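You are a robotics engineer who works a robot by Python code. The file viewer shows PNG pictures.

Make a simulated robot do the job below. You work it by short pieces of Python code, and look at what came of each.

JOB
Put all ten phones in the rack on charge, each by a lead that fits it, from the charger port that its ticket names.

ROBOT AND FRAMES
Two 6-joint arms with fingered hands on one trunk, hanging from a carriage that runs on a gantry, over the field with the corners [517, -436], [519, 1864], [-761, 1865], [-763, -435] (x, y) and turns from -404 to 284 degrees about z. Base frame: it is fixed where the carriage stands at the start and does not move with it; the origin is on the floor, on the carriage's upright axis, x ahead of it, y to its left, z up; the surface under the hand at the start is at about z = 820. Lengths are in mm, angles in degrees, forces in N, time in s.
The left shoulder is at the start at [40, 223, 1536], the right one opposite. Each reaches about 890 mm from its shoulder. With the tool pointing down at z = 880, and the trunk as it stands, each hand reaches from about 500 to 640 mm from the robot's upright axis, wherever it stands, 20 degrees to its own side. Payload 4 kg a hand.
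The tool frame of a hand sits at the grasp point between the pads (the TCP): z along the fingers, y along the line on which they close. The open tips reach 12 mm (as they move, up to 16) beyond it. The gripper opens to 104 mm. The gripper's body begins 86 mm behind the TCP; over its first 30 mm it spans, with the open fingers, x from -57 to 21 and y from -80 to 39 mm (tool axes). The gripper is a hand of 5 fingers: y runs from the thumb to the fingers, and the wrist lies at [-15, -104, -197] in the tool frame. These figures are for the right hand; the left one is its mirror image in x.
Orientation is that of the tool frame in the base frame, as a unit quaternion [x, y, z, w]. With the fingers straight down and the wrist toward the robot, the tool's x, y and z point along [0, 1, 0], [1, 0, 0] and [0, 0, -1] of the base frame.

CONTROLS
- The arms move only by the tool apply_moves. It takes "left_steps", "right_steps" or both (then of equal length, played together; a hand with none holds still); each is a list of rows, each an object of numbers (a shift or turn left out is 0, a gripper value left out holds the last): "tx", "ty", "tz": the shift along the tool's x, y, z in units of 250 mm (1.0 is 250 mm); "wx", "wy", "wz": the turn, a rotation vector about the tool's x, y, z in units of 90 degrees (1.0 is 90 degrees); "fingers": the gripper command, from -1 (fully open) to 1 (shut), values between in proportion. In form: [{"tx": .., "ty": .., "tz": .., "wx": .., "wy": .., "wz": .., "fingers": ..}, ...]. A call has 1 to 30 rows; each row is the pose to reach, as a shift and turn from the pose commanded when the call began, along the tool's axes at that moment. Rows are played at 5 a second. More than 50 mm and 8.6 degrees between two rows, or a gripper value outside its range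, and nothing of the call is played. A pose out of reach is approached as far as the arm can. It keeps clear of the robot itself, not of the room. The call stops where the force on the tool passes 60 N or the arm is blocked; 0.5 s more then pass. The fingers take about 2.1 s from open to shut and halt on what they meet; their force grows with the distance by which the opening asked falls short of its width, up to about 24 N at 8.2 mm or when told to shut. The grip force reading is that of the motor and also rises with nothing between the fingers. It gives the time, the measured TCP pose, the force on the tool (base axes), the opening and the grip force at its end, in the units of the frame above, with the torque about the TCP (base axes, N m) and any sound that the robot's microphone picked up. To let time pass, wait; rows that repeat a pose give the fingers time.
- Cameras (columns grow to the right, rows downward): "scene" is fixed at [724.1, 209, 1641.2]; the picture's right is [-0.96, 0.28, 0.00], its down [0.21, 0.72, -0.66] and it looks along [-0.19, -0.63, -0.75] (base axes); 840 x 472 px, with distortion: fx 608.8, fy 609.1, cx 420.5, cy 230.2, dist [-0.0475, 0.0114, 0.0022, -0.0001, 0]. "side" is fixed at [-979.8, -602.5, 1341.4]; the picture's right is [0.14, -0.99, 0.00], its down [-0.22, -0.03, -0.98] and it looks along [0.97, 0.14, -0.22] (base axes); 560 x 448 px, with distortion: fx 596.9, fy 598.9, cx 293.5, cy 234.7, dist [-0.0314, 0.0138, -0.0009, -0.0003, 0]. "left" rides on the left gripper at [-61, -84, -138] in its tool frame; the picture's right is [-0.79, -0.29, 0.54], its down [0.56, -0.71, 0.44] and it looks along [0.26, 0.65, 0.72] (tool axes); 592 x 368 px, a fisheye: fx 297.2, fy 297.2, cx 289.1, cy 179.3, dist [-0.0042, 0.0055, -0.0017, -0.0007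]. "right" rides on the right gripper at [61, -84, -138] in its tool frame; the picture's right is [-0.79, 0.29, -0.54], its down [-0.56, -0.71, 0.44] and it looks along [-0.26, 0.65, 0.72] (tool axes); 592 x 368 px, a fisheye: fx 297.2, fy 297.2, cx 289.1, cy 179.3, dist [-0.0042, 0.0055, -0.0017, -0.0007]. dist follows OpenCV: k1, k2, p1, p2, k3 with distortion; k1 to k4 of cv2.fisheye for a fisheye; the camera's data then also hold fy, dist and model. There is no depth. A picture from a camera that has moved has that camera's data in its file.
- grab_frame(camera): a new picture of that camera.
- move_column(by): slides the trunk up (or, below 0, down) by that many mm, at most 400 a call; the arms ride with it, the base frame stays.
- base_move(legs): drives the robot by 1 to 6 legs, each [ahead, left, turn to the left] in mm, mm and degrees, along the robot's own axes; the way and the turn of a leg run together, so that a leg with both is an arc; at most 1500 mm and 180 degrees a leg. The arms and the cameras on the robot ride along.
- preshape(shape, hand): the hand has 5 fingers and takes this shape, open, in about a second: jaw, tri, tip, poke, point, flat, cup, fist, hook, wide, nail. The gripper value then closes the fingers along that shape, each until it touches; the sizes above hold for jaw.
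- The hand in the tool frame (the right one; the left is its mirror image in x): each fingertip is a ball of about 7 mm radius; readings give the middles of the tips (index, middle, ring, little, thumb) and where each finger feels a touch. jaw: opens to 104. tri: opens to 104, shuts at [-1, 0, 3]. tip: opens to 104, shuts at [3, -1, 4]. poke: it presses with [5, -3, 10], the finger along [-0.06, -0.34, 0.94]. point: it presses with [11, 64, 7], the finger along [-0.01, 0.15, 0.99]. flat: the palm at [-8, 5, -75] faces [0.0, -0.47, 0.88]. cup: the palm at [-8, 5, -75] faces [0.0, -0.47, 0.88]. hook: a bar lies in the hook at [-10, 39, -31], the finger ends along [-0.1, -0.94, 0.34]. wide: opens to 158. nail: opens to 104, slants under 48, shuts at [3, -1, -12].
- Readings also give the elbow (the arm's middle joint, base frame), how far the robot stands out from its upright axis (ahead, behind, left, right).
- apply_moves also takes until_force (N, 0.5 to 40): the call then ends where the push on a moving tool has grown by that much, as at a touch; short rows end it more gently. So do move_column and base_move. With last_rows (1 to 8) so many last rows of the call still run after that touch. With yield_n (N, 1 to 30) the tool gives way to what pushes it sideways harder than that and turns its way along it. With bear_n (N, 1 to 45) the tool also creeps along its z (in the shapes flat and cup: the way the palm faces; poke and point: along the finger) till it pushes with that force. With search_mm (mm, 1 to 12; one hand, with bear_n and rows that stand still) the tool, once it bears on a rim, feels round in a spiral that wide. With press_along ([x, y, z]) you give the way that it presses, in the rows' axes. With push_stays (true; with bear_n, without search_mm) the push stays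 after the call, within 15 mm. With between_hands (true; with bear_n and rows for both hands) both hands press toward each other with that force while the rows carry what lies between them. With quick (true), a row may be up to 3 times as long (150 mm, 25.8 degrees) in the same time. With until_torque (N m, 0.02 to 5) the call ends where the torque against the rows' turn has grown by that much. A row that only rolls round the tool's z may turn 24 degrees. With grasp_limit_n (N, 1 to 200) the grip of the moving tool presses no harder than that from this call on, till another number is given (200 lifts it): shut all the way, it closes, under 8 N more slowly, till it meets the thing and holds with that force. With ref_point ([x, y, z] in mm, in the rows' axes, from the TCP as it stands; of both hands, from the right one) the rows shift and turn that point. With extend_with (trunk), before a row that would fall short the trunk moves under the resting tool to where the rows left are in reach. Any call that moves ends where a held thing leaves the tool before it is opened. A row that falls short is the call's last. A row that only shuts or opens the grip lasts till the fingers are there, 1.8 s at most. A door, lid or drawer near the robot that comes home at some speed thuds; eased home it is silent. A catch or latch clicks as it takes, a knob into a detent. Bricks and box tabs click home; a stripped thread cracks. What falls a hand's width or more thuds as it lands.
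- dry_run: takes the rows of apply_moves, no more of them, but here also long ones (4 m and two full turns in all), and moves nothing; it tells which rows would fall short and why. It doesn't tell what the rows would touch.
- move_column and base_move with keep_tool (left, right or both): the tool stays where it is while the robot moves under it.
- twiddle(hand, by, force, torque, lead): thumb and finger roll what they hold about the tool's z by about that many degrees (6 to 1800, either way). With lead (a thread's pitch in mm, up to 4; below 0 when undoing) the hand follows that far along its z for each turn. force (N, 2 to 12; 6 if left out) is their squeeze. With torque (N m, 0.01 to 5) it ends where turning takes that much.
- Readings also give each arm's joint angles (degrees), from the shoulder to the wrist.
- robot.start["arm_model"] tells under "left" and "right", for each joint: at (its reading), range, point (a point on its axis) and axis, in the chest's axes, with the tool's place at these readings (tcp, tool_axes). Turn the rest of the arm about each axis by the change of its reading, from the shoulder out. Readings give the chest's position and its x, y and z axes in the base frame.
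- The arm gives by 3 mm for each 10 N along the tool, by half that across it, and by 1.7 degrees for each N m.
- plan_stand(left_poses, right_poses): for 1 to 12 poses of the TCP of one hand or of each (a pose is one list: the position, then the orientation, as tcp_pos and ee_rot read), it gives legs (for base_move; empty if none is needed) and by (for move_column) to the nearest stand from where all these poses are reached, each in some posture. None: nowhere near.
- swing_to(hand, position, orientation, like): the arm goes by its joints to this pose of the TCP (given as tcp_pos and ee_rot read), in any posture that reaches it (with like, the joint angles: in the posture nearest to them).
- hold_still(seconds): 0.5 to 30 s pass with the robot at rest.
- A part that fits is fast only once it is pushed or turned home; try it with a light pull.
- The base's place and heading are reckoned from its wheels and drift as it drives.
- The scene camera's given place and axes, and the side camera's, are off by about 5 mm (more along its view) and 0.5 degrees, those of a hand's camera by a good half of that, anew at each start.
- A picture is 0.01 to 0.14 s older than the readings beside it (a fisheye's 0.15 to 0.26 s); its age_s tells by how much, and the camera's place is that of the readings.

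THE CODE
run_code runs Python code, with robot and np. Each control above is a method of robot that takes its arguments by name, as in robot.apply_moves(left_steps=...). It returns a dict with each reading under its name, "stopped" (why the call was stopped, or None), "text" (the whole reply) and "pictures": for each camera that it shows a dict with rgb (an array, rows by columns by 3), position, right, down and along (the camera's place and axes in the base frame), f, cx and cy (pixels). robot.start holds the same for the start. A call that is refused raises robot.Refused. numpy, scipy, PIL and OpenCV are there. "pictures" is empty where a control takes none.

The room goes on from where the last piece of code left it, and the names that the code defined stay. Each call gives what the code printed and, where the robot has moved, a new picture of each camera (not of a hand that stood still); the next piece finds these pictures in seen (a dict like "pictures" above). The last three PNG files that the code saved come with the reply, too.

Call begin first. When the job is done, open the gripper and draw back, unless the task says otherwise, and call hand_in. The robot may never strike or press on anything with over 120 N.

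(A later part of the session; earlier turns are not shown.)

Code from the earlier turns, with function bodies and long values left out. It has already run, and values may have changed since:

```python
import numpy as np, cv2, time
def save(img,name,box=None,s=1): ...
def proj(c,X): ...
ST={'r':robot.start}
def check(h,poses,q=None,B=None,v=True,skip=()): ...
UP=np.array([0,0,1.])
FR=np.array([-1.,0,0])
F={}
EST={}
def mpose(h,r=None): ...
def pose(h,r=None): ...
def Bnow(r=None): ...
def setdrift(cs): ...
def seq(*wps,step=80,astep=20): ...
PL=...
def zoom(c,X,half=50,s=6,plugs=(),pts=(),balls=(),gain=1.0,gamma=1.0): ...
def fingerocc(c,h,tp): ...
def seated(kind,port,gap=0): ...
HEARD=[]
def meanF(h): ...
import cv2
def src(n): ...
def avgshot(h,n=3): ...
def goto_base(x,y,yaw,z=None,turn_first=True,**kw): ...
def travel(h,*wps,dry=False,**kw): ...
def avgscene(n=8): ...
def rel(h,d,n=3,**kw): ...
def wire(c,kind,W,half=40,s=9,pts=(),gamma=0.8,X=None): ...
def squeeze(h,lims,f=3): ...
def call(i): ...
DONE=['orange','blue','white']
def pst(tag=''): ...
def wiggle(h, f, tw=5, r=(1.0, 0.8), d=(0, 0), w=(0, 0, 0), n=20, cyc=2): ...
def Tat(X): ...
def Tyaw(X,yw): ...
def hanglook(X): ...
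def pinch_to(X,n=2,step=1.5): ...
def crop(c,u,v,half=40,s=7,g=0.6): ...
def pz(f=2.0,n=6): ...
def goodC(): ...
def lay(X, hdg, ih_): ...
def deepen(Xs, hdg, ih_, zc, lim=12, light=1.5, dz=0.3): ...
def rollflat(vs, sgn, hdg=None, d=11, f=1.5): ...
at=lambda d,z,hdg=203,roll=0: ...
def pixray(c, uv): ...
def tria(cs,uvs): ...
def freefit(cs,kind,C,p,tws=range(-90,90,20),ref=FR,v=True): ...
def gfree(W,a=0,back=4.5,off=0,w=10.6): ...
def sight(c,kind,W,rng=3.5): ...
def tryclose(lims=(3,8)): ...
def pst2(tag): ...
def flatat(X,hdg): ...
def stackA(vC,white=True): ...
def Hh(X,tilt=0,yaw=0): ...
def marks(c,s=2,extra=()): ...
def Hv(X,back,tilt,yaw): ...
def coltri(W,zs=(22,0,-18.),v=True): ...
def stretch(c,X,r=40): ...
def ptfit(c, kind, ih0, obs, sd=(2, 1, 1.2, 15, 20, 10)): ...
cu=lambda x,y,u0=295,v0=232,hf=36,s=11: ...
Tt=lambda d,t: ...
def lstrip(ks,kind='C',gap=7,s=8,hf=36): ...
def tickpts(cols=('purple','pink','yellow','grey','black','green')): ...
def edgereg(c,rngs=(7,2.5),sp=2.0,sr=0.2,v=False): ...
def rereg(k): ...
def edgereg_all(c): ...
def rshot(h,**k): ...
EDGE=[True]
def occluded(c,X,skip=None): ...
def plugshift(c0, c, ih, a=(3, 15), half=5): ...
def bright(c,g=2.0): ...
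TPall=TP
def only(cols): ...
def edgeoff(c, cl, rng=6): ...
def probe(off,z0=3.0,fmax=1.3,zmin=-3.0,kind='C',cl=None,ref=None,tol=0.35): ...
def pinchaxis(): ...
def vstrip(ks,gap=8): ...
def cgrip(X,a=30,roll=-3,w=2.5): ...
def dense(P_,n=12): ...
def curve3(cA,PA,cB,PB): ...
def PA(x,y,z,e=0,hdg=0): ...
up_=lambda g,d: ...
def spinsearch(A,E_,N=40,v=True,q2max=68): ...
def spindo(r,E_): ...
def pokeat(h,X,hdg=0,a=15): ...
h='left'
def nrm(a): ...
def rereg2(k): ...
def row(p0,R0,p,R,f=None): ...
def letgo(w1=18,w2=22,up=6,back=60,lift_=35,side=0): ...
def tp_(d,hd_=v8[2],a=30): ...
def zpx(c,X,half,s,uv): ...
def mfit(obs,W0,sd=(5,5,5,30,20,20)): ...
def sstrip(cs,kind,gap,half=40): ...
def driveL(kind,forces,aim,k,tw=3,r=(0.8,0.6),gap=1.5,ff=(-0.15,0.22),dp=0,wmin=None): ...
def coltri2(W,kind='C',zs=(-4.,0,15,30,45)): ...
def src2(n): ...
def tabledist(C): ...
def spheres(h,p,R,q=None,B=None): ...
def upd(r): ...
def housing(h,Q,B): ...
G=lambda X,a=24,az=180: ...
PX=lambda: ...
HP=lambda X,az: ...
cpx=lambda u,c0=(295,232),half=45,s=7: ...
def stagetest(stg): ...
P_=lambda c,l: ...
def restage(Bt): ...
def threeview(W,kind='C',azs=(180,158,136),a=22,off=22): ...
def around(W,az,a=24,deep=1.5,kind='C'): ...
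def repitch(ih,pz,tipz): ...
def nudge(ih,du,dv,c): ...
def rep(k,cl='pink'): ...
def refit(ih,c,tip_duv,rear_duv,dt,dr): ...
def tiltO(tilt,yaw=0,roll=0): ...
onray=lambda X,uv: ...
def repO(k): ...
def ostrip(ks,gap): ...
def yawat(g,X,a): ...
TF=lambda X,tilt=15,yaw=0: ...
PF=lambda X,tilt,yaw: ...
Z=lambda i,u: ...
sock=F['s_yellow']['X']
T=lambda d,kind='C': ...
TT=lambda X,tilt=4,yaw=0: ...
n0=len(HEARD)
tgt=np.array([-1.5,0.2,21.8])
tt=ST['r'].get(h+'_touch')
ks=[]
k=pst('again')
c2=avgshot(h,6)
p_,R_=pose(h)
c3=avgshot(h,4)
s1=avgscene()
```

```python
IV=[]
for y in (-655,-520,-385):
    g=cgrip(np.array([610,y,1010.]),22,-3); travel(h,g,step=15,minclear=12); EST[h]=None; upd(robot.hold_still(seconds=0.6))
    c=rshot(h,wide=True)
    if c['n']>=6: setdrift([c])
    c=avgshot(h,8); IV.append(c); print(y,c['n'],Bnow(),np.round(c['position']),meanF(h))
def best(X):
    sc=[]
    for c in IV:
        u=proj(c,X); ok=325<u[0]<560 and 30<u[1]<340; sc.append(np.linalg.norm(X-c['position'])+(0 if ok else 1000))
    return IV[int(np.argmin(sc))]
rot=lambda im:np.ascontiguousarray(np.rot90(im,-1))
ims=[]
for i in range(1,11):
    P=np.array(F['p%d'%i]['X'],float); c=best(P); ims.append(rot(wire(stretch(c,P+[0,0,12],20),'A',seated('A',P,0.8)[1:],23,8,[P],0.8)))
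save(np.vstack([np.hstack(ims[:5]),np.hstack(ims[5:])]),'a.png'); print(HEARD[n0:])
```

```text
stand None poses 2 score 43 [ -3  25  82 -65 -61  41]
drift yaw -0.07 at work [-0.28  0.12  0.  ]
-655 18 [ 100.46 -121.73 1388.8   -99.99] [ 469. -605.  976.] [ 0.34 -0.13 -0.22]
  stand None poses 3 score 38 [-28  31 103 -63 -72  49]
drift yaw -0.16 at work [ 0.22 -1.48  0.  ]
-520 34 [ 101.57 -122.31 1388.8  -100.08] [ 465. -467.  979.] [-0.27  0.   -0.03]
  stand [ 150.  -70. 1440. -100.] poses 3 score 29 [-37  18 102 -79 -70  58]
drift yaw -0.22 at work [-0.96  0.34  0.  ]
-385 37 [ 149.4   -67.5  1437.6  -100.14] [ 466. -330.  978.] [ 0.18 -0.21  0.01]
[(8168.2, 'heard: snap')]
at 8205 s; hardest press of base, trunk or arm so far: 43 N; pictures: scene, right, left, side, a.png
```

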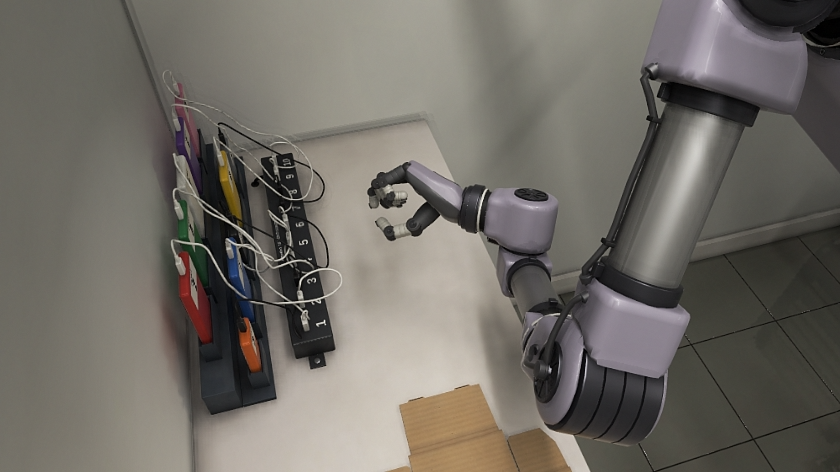

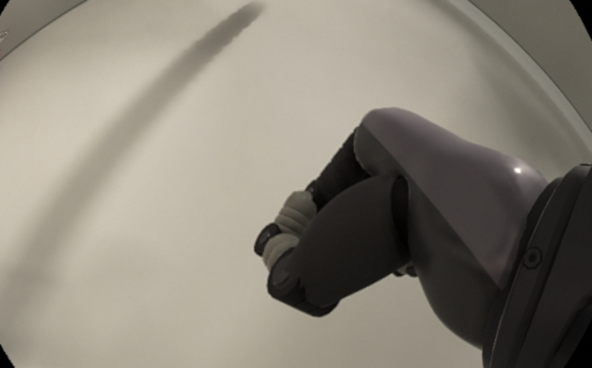

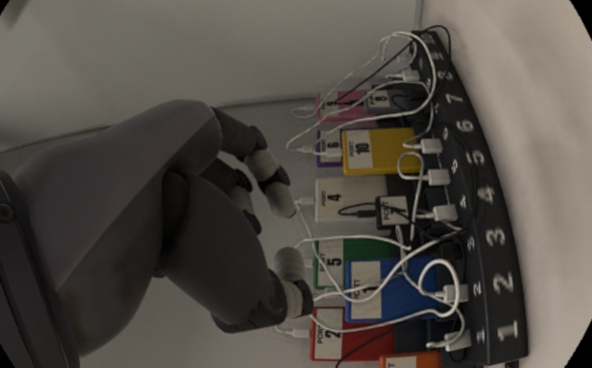

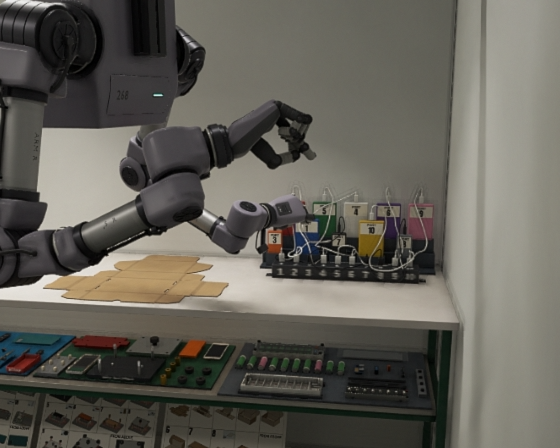

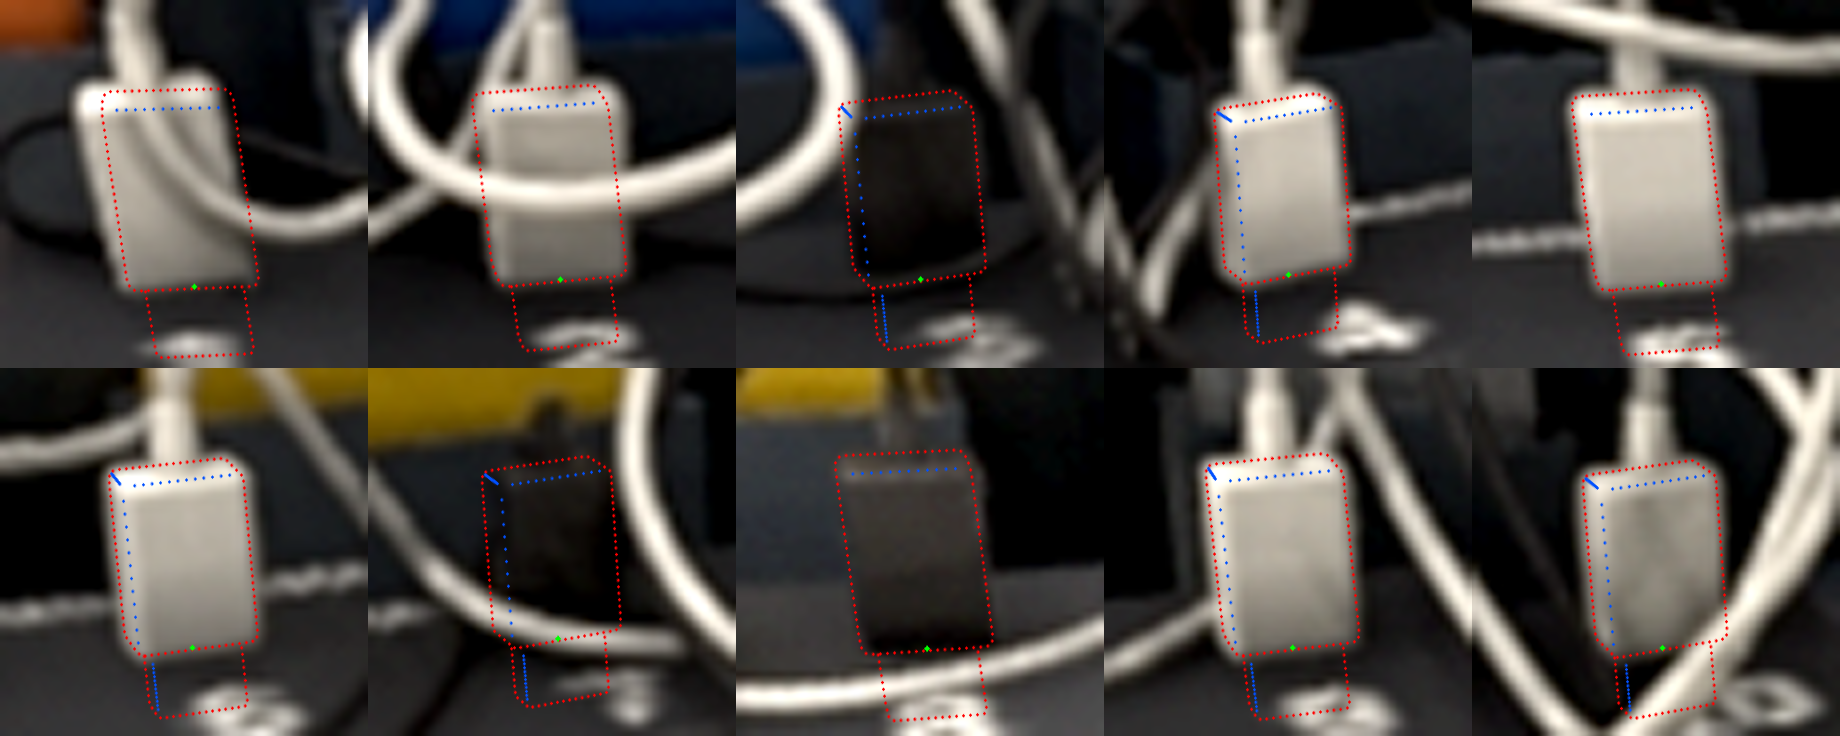

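```python
g=cgrip(np.array([650,-285,1000.]),20,-3); travel(h,g,step=15,minclear=12); EST[h]=None; upd(robot.hold_still(seconds=0.6))
c=rshot(h,wide=True)
if c['n']>=6: setdrift([c])
c=avgshot(h,10); IV.append(c); print(c['n'],Bnow(),np.round(c['position']),meanF(h))
ims=[]
for i in (1,2):
    P=np.array(F['p%d'%i]['X'],float); print(P,proj(c,P)); sc=stretch(c,P+[0,0,12],24); ims+= [rot(wire(sc,'A',seated('A',P,0.8)[1:],28,8,[P],0.8)),rot(zoom(sc,P+[0,0,12.3],28,8,gamma=0.8))]
save(np.hstack(ims),'a.png')
def best2(X):
    sc=[]
    for c in IV+[c3]:
        u=proj(c,X); m=fingerocc(c,h,c['ft']) if False else None; ok=(u[0]>312 or (u[0]>270 and (u[1]<125 or u[1]>335))) and u[0]<560 and 20<u[1]<350; sc.append(np.linalg.norm(X-c['position'])+(0 if ok else 1000))
    return (IV+[c3])[int(np.argmin(sc))],min(sc)
ims=[]
for cl in ('orange','blue','black','yellow','grey','red','green','white','purple','pink'):
    S=np.array(F['s_'+cl]['X'],float); c_,d_=best2(S+[0,0,10]); kd='O' if cl in ('orange','black','grey') else 'C'; print(cl,round(d_),end='; ')
    ims.append(rot(wire(stretch(c_,S+[0,0,12],20),kd,seated(kd,S,0.8)[1:],20,9,[S],0.8)))
save(np.vstack([np.hstack(ims[:5]),np.hstack(ims[5:])]),'b.png')
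```

```text
stand None poses 2 score 13 [-53  24 101 -81 -75  75]
drift yaw -0.16 at work [0.7  0.92 0.  ]
33 [ 150.57  -67.58 1437.6  -100.08] [ 506. -234.  962.] [0.12 0.11 0.18]
[ 740.84 -323.12  861.54] [470.6  220.37]
[ 740.77 -365.02  861.51] [461.31 177.93]
orange 319; blue 350; black 357; yellow 375; grey 362; red 1390; green 1415; white 1416; purple 550; pink 494;
at 8210 s; hardest press of base, trunk or arm so far: 43 N; pictures: scene, left, side, a.png, b.png
```

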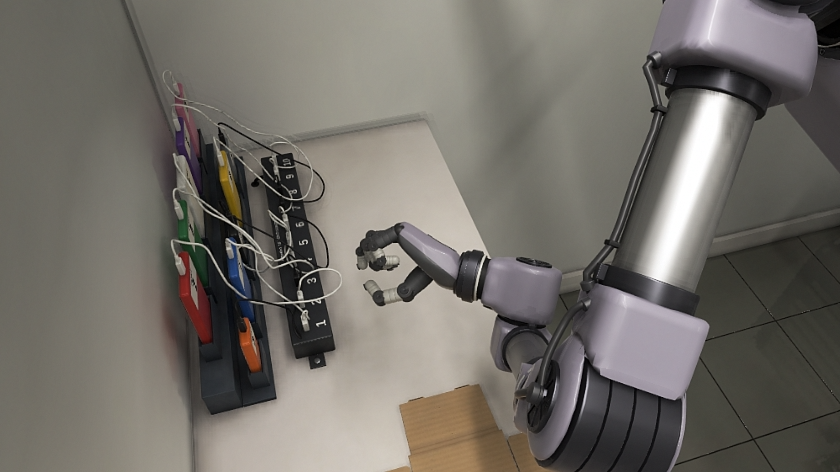

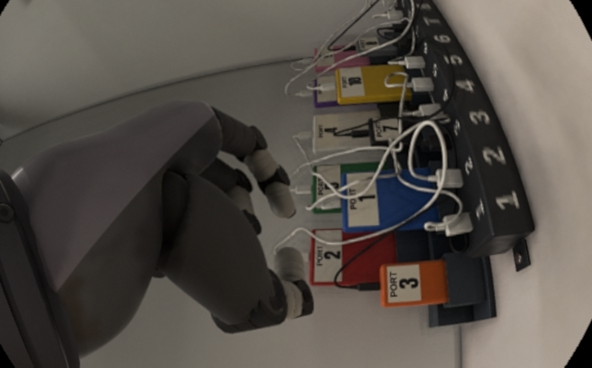

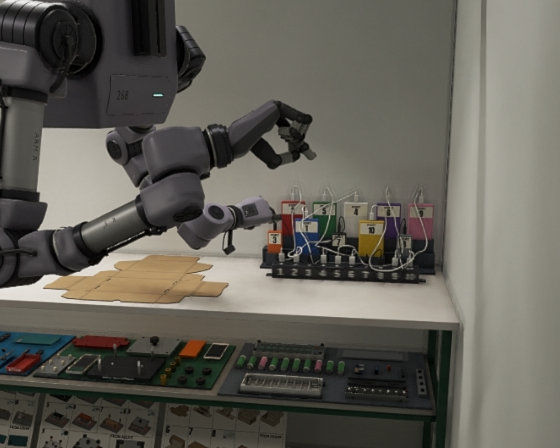

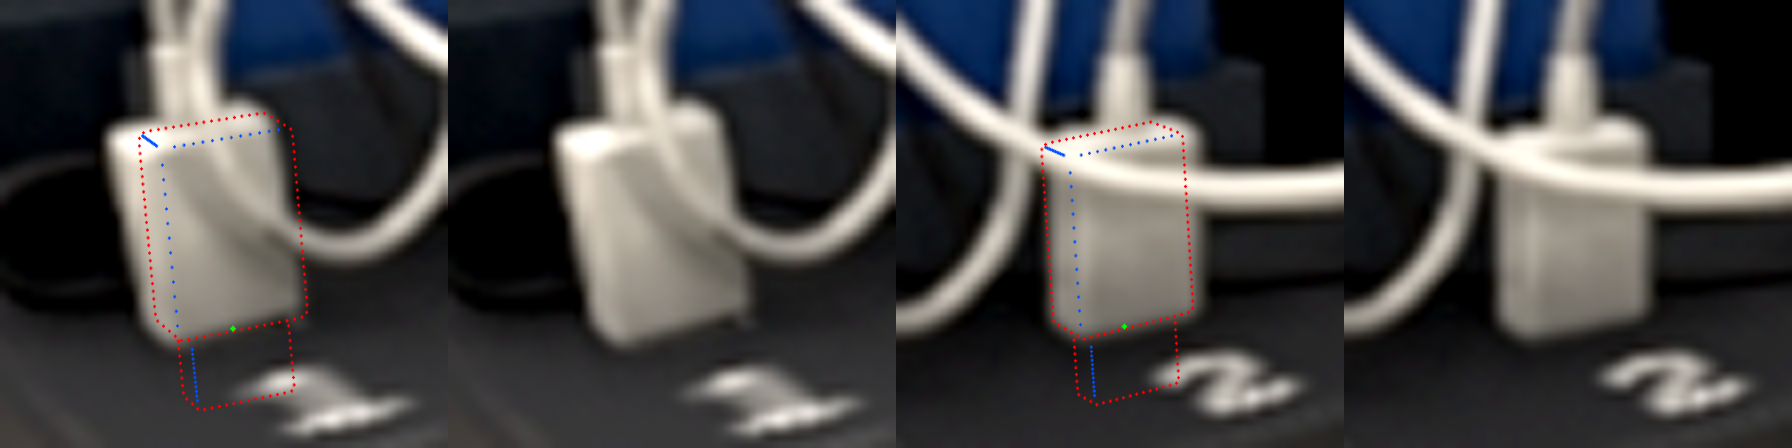

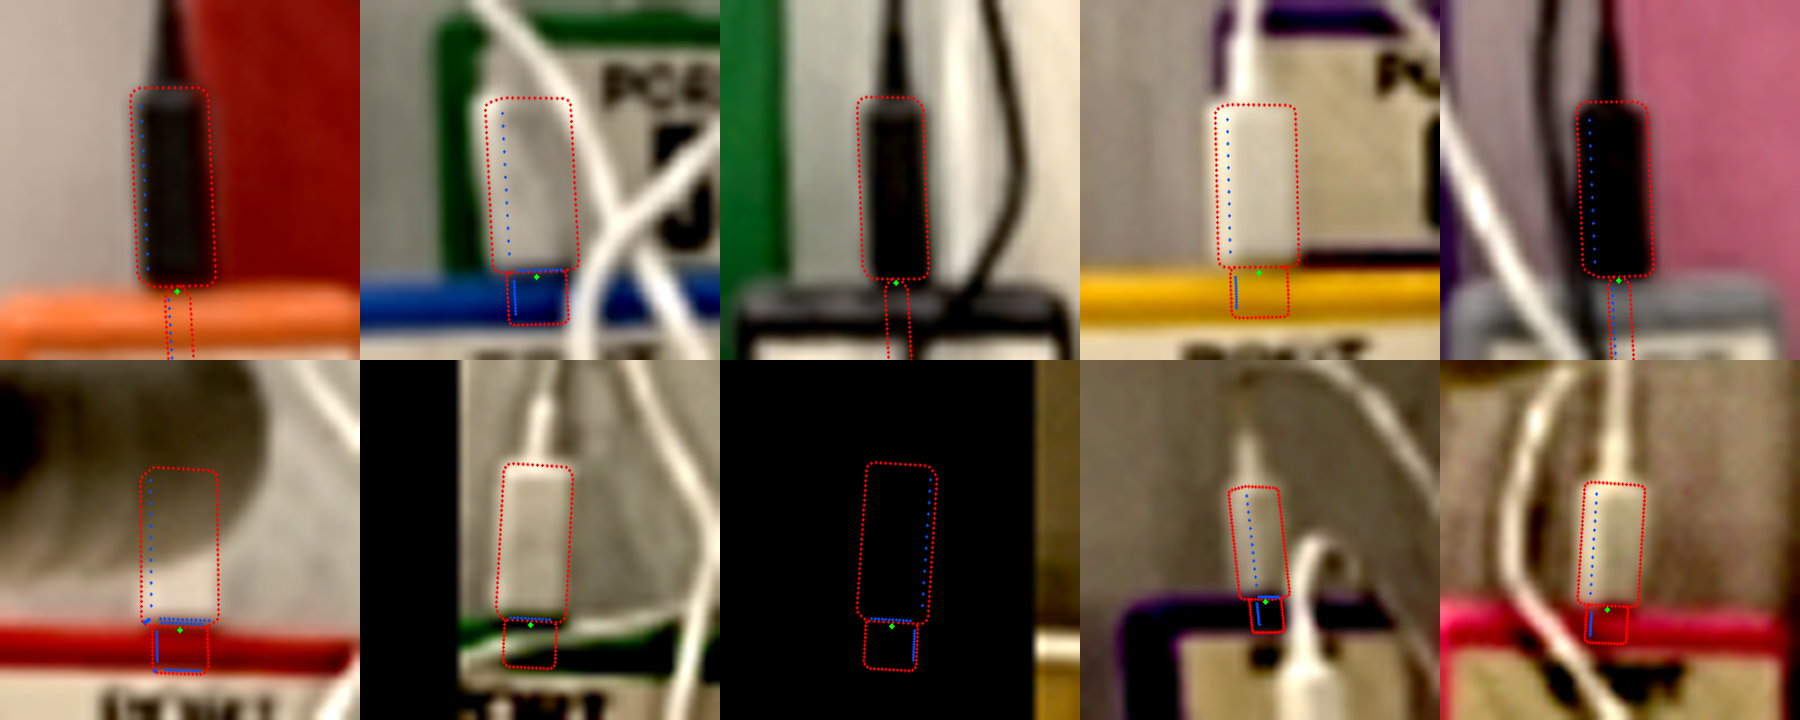

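```python
print(HEARD)
for i in (1,2,4,5):
    P=np.array(F['p%d'%i]['X'],float); cs_=[k for k in IV if 325<proj(k,P)[0]<560 and 30<proj(k,P)[1]<350][-2:]
    Wf=freefit(cs_,'A',P+[0,0,12.3],-UP,tws=(0,),ref=FR); p=Wf[1]; print(i,len(cs_),'bottom centre',np.round(Wf[0]+11.5*p-P,1),'lean x,y',np.round(np.degrees(np.arcsin(-p[:2])),1))
ims=[]
for cl in ('red','green','white','purple'):
    S=np.array(F['s_'+cl]['X'],float); c_={'red':IV[2],'green':IV[3],'white':IV[3],'purple':IV[2]}[cl]
    ims.append(rot(wire(stretch(c_,S+[0,0,12],20),'C',seated('C',S,0.8)[1:],20,10,[S],0.8)))
save(np.hstack(ims),'b.png')
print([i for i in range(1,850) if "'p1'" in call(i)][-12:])
```

```text
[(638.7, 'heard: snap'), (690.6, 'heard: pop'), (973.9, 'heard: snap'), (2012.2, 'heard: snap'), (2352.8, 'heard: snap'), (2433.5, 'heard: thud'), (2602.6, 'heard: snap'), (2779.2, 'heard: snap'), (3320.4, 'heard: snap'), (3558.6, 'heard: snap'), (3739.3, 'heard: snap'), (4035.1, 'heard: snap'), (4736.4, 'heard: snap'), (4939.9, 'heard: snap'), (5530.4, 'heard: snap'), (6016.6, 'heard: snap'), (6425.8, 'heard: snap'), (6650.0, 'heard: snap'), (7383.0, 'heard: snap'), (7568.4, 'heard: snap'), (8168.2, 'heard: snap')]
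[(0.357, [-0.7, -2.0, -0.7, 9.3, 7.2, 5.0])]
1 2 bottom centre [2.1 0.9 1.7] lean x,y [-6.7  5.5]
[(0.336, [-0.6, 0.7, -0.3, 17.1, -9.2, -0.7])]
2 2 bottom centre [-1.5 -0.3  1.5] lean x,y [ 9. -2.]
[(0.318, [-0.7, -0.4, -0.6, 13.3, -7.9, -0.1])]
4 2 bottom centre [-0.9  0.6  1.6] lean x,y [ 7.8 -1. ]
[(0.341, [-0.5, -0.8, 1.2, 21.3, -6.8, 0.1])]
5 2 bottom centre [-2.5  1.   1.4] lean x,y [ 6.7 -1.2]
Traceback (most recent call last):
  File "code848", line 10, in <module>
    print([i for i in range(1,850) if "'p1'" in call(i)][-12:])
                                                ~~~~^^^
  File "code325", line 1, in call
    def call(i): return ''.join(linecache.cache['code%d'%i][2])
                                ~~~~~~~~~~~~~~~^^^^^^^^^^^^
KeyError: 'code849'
at 8210 s; hardest press of base, trunk or arm so far: 43 N; pictures: b.png
```

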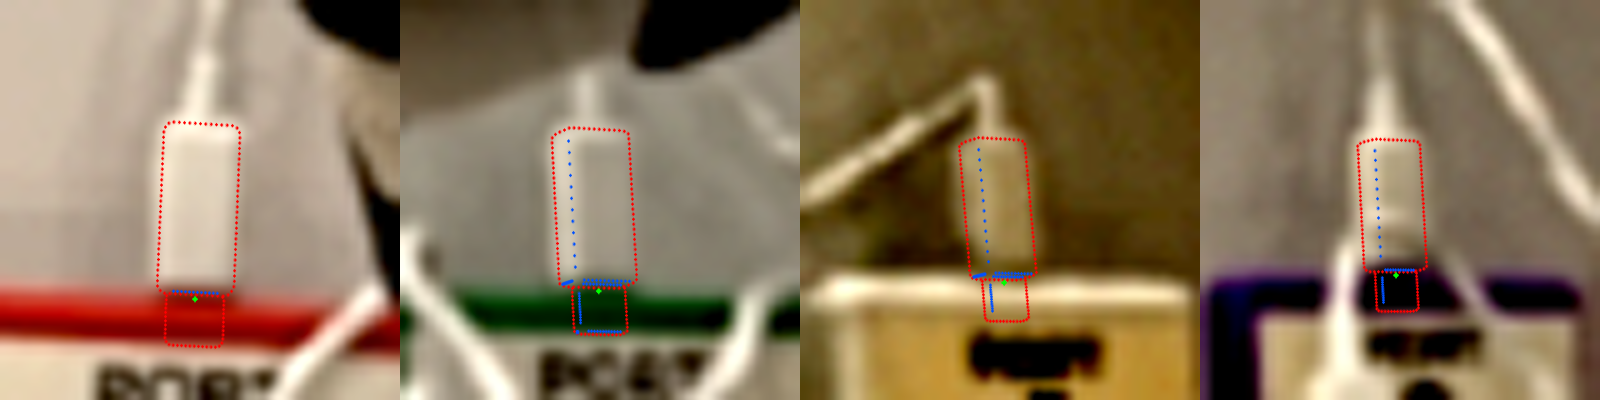

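```python
N=849
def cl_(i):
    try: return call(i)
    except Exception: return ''
i0=[i for i in range(1,N) if 'HEARD=' in cl_(i).replace(' ','')]; print(i0)
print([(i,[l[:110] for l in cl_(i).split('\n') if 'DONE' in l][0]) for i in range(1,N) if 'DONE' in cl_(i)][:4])
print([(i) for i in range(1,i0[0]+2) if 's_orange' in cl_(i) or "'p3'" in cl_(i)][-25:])
g=cgrip(np.array([700,-255,950.]),17,-3); o=check(h,seq(pose(h),g,step=20,astep=6),v=False); print(o)
travel(h,cgrip(np.array([660,-260,985.]),19,-3),g,step=10,minclear=15); EST[h]=None; upd(robot.hold_still(seconds=0.6)); c=avgshot(h,12); IV.append(c); print(c['n'],Bnow(),np.round(c['position']),meanF(h)); s1=avgscene()
ims=[]
for i in (1,2):
    P=np.array(F['p%d'%i]['X'],float); sc=stretch(c,P+[0,0,12],24); ims+= [rot(wire(sc,'A',seated('A',P,0.8)[1:],28,8,[P],0.7)),rot(zoom(sc,P+[0,0,12.3],28,8,gamma=0.6))]
save(np.hstack(ims),'a.png')
save(np.hstack([zoom(s1,np.array(F['p%d'%i]['X'])+[0,0,12],16,14,plugs=[seated('A',np.array(F['p%d'%i]['X'],float),0.8)],gamma=0.7) for i in (1,2,6)]),'b.png')
```

```text
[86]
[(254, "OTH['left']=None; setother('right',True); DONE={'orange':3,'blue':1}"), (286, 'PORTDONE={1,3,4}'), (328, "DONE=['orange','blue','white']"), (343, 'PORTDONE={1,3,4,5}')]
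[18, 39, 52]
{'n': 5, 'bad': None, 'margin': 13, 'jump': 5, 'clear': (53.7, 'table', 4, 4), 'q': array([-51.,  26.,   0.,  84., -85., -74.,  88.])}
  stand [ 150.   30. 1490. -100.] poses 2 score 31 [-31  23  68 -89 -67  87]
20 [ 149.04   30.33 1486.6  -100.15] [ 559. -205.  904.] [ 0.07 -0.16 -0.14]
at 8218 s; hardest press of base, trunk or arm so far: 43 N; pictures: scene, right, left, side, a.png, b.png
```

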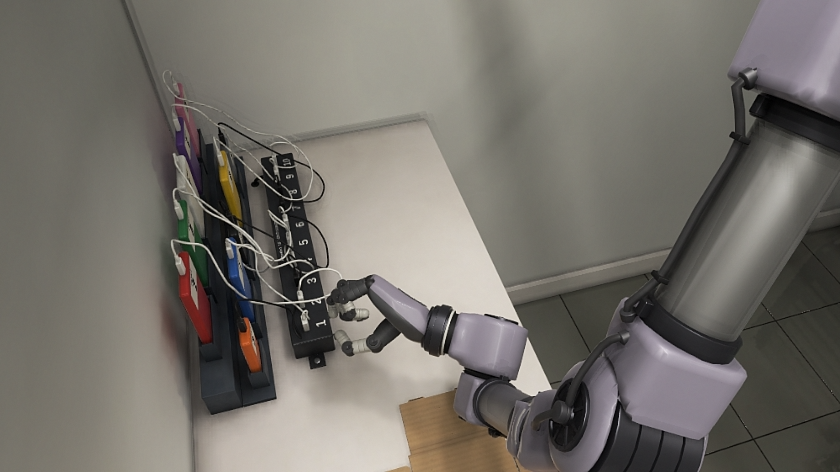

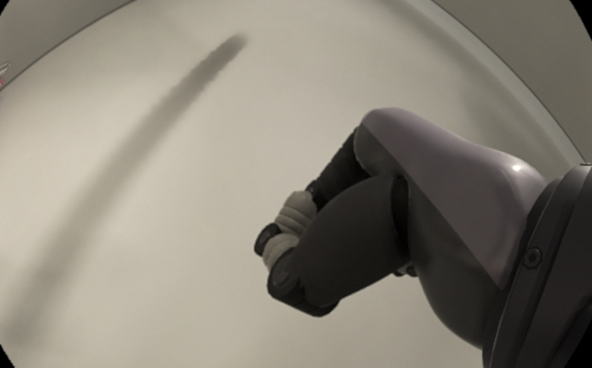

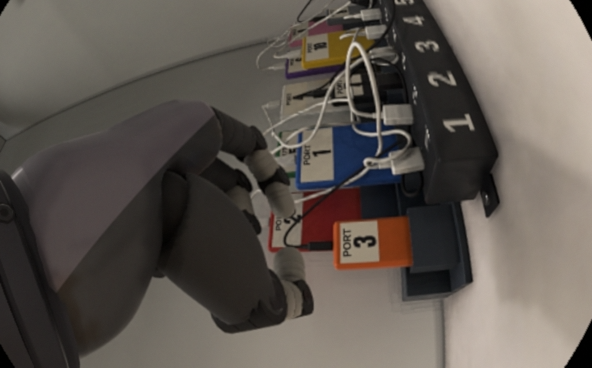

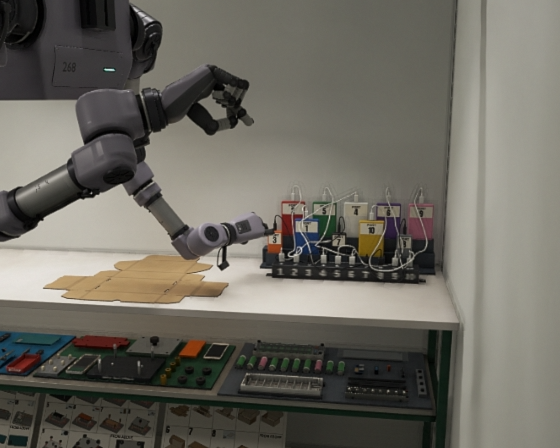

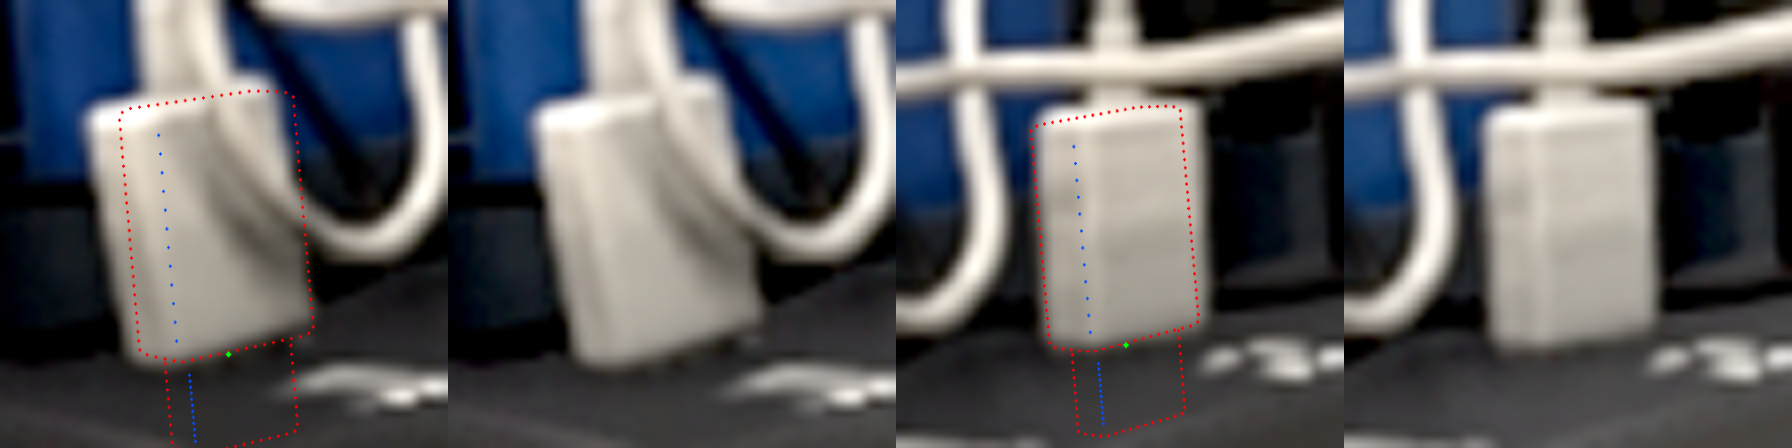

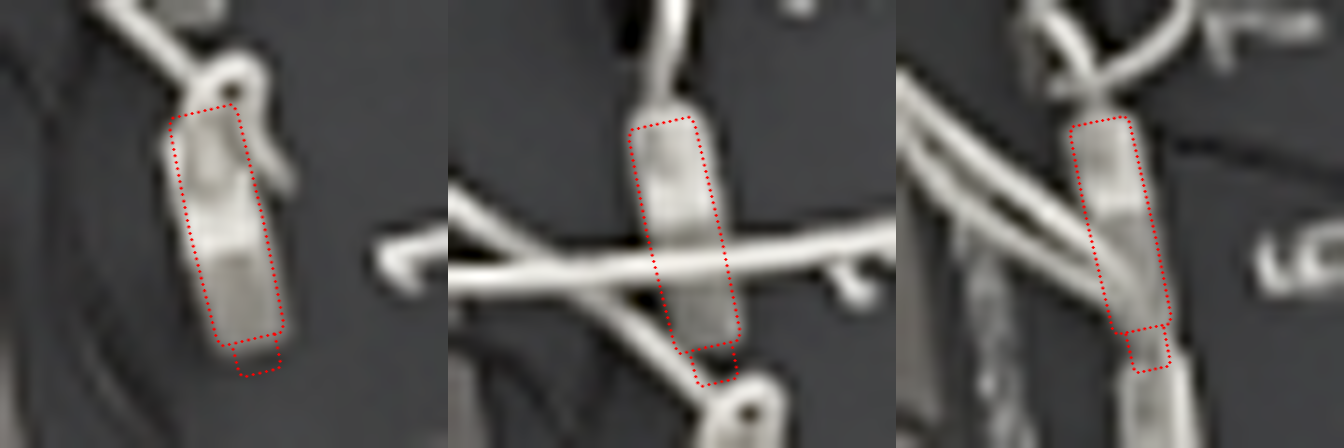

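```python
travel(h,cgrip(np.array([660,-255,990.]),19,-3),cgrip(np.array([570,-255,1060.]),19,-3),step=15,minclear=15); EST[h]=None
print(src('goto_base')); B=Bnow(); print(B,np.round(mpose('left')[0]),np.round(mpose('right')[0]))
goto_base(B[0]-220,B[1]+60,B[3],B[2],False); EST['left']=None; EST['right']=None
for hh in ('left','right'): upd(robot.preshape(shape='jaw',hand=hh))
r=upd(robot.apply_moves(left_steps=[{'fingers':-1.0}]*3,right_steps=[{'fingers':-1.0}]*3)); r=upd(robot.hold_still(seconds=5))
print(Bnow(), np.round(mpose('left')[0]), np.round(mpose('right')[0]), r['left_grip_width'], r['right_grip_width'], meanF('left'), meanF('right'), HEARD[-2:])
s1=avgscene(); s0=robot.start['pictures']['scene']['rgb']
save(np.hstack([cv2.resize(k[40:472,130:600],None,fx=2,fy=2,interpolation=cv2.INTER_CUBIC) for k in (s0,s1['rgb'])]),'a.png')
sd=robot.grab_frame(camera='side')['pictures']['side']['rgb']; save(sd,'b.png',(240,170,460,300),7)
```

```text
stand None poses 3 score 21 [-40  11 103 -90 -70  58]
#147 def goto_base(x,y,yaw,z=None,turn_first=True,**kw):
    assert x<=203
    for k in range(2):
        r=_gb(x,y,yaw,z,turn_first,**kw); e=Bnow()-[x,y,z if z is not None else Bnow()[2],yaw]
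        if np.abs(e[:3]).max()<=12 and abs(e[3])<2: return r
        if r.get('stopped') or np.abs(e).max()>60: break
    if np.abs(e).max()>15: raise RuntimeError('base off %s %s %s'%(e,r.get('stopped'),rest(r)))
    return r

[ 149.14   30.33 1486.6  -100.15] [ 584. -252. 1062.] [ -41. -399. 1317.]
[ -73.6    90.73 1487.5   -99.9 ] [ 361. -191. 1063.] [-263. -342. 1317.] 98.0 99.9 [0.06 0.09 0.04] [ 0.   -0.01 -0.1 ] [(7568.4, 'heard: snap'), (8168.2, 'heard: snap')]
at 8232 s; hardest press of base, trunk or arm so far: 43 N; pictures: scene, right, left, side, a.png, b.png
```

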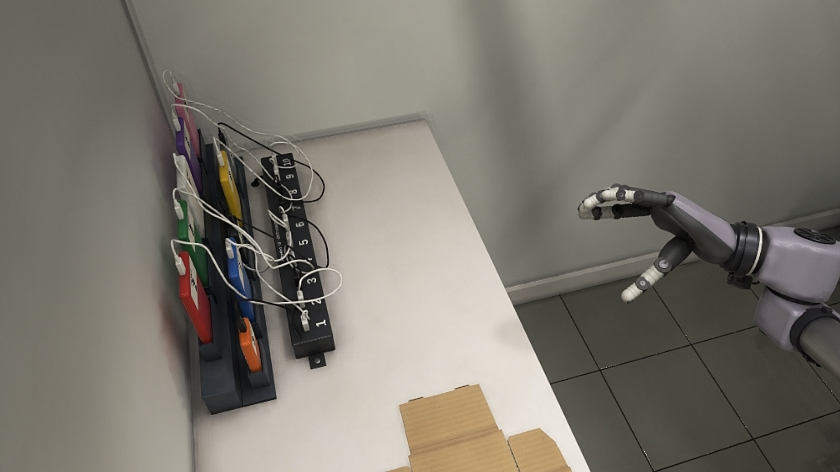

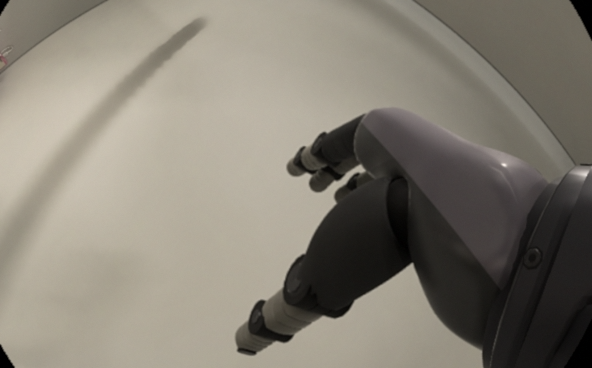

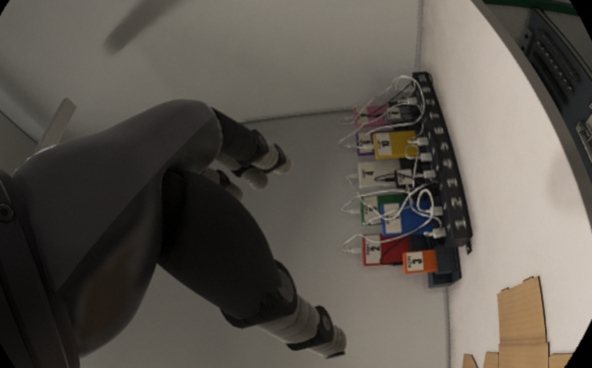

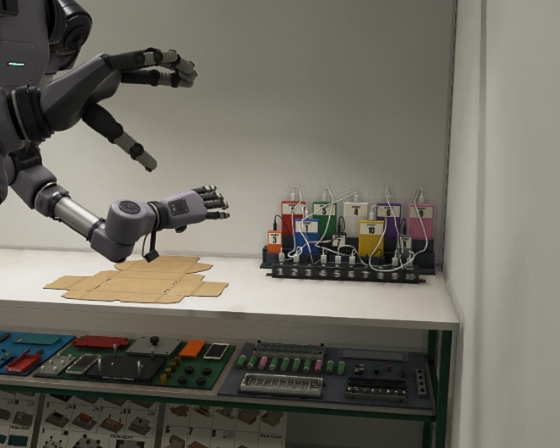

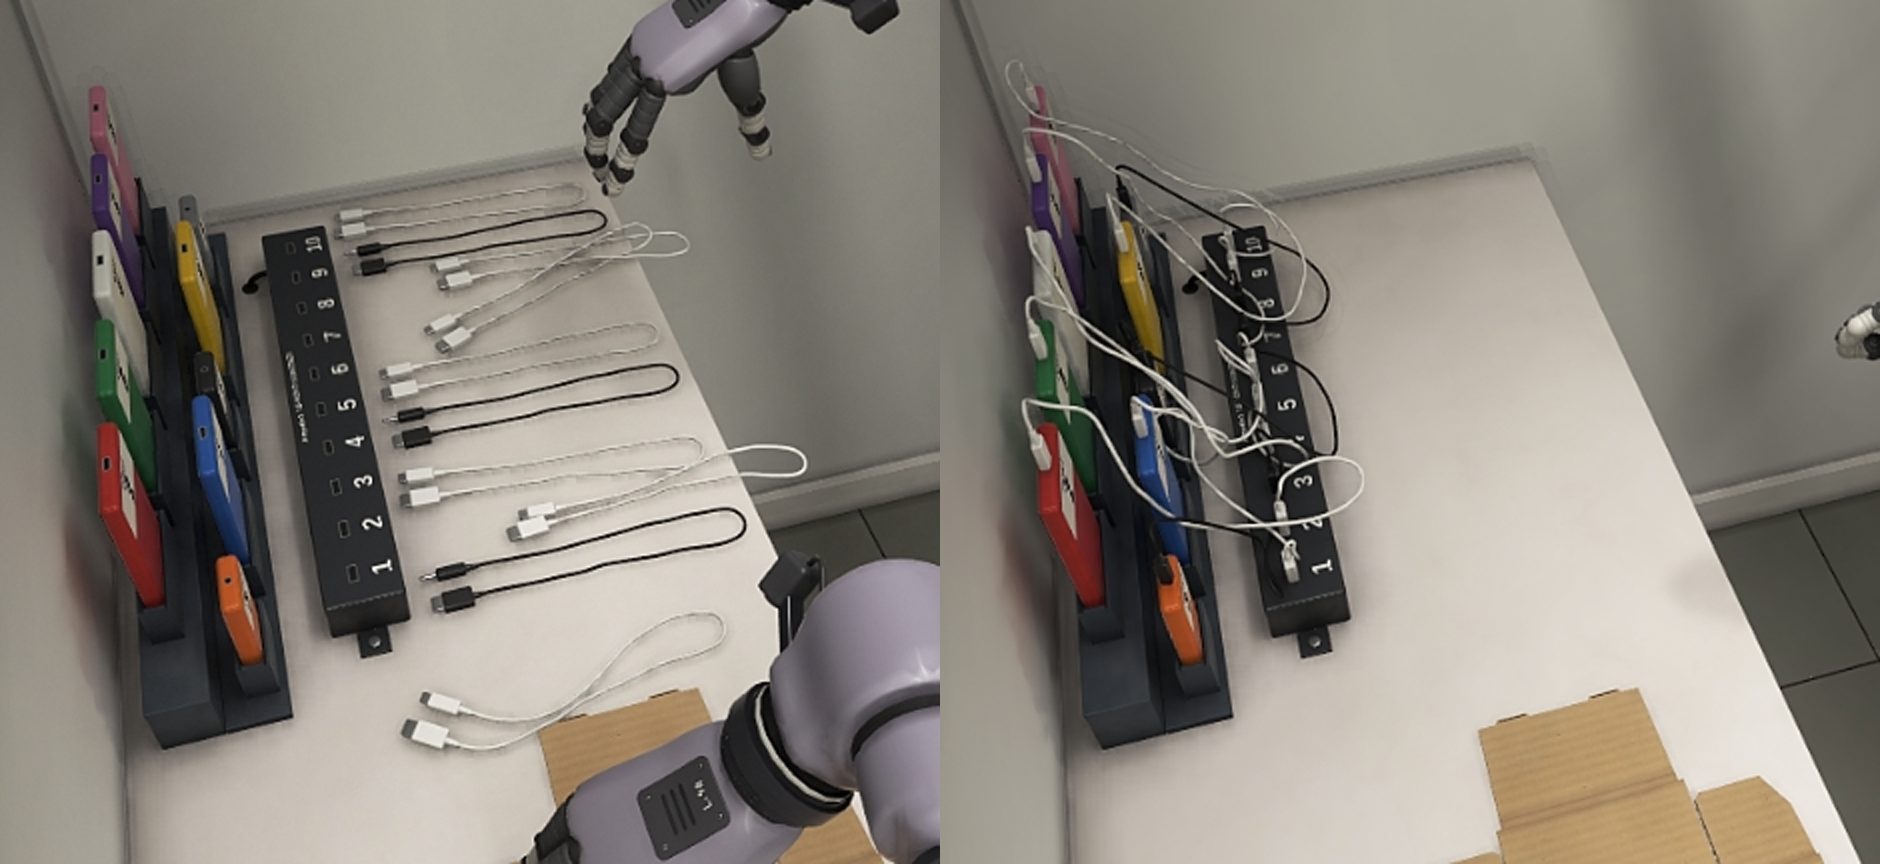

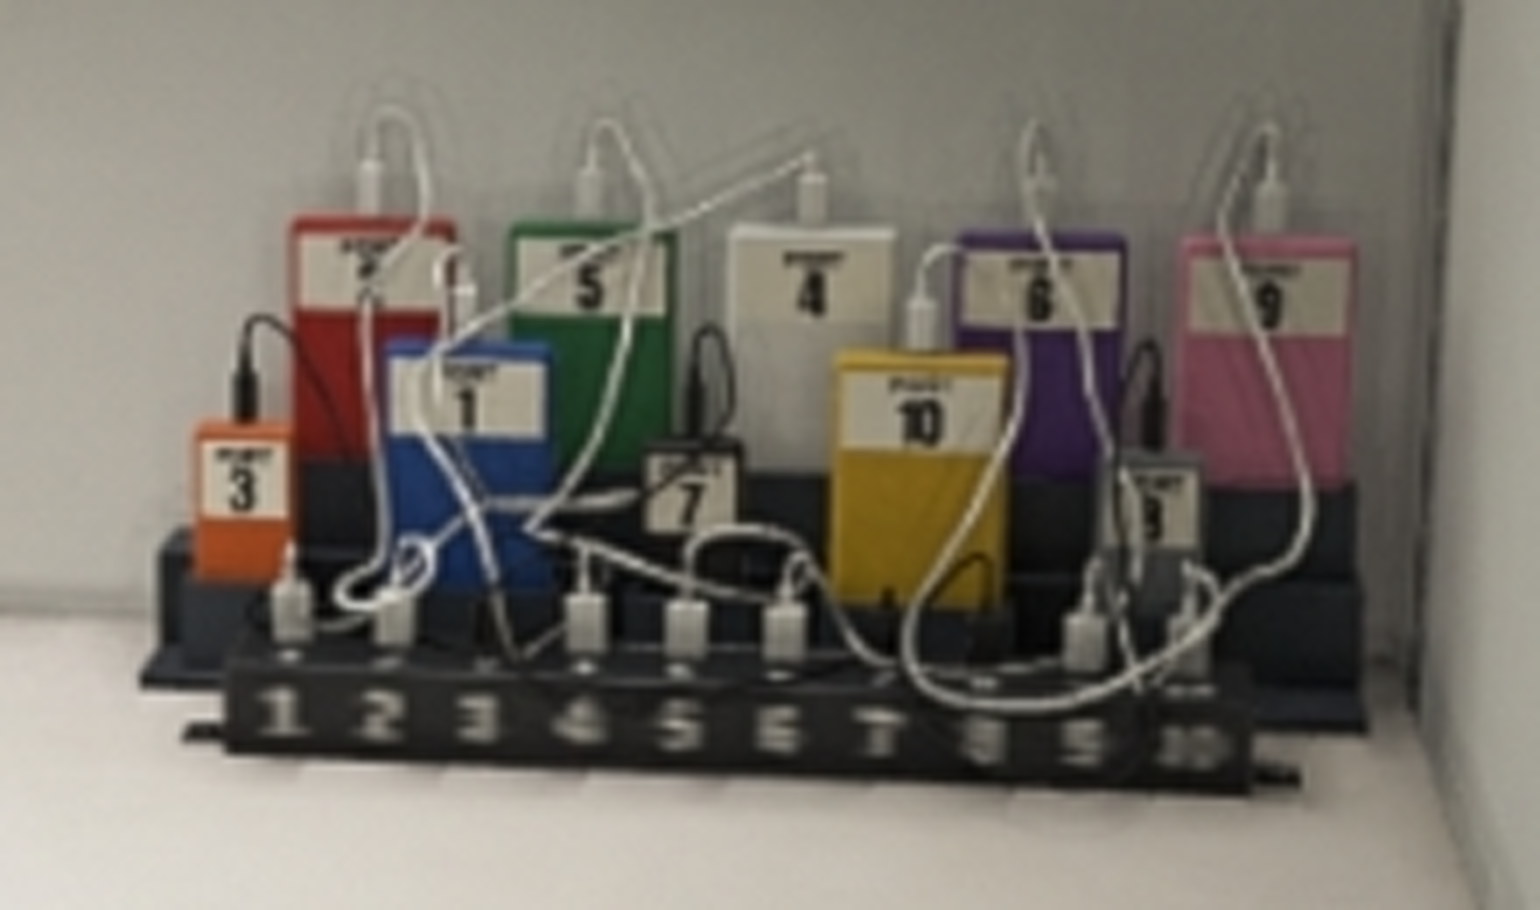

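Request:
hand_in()

```text
Handed in.
```

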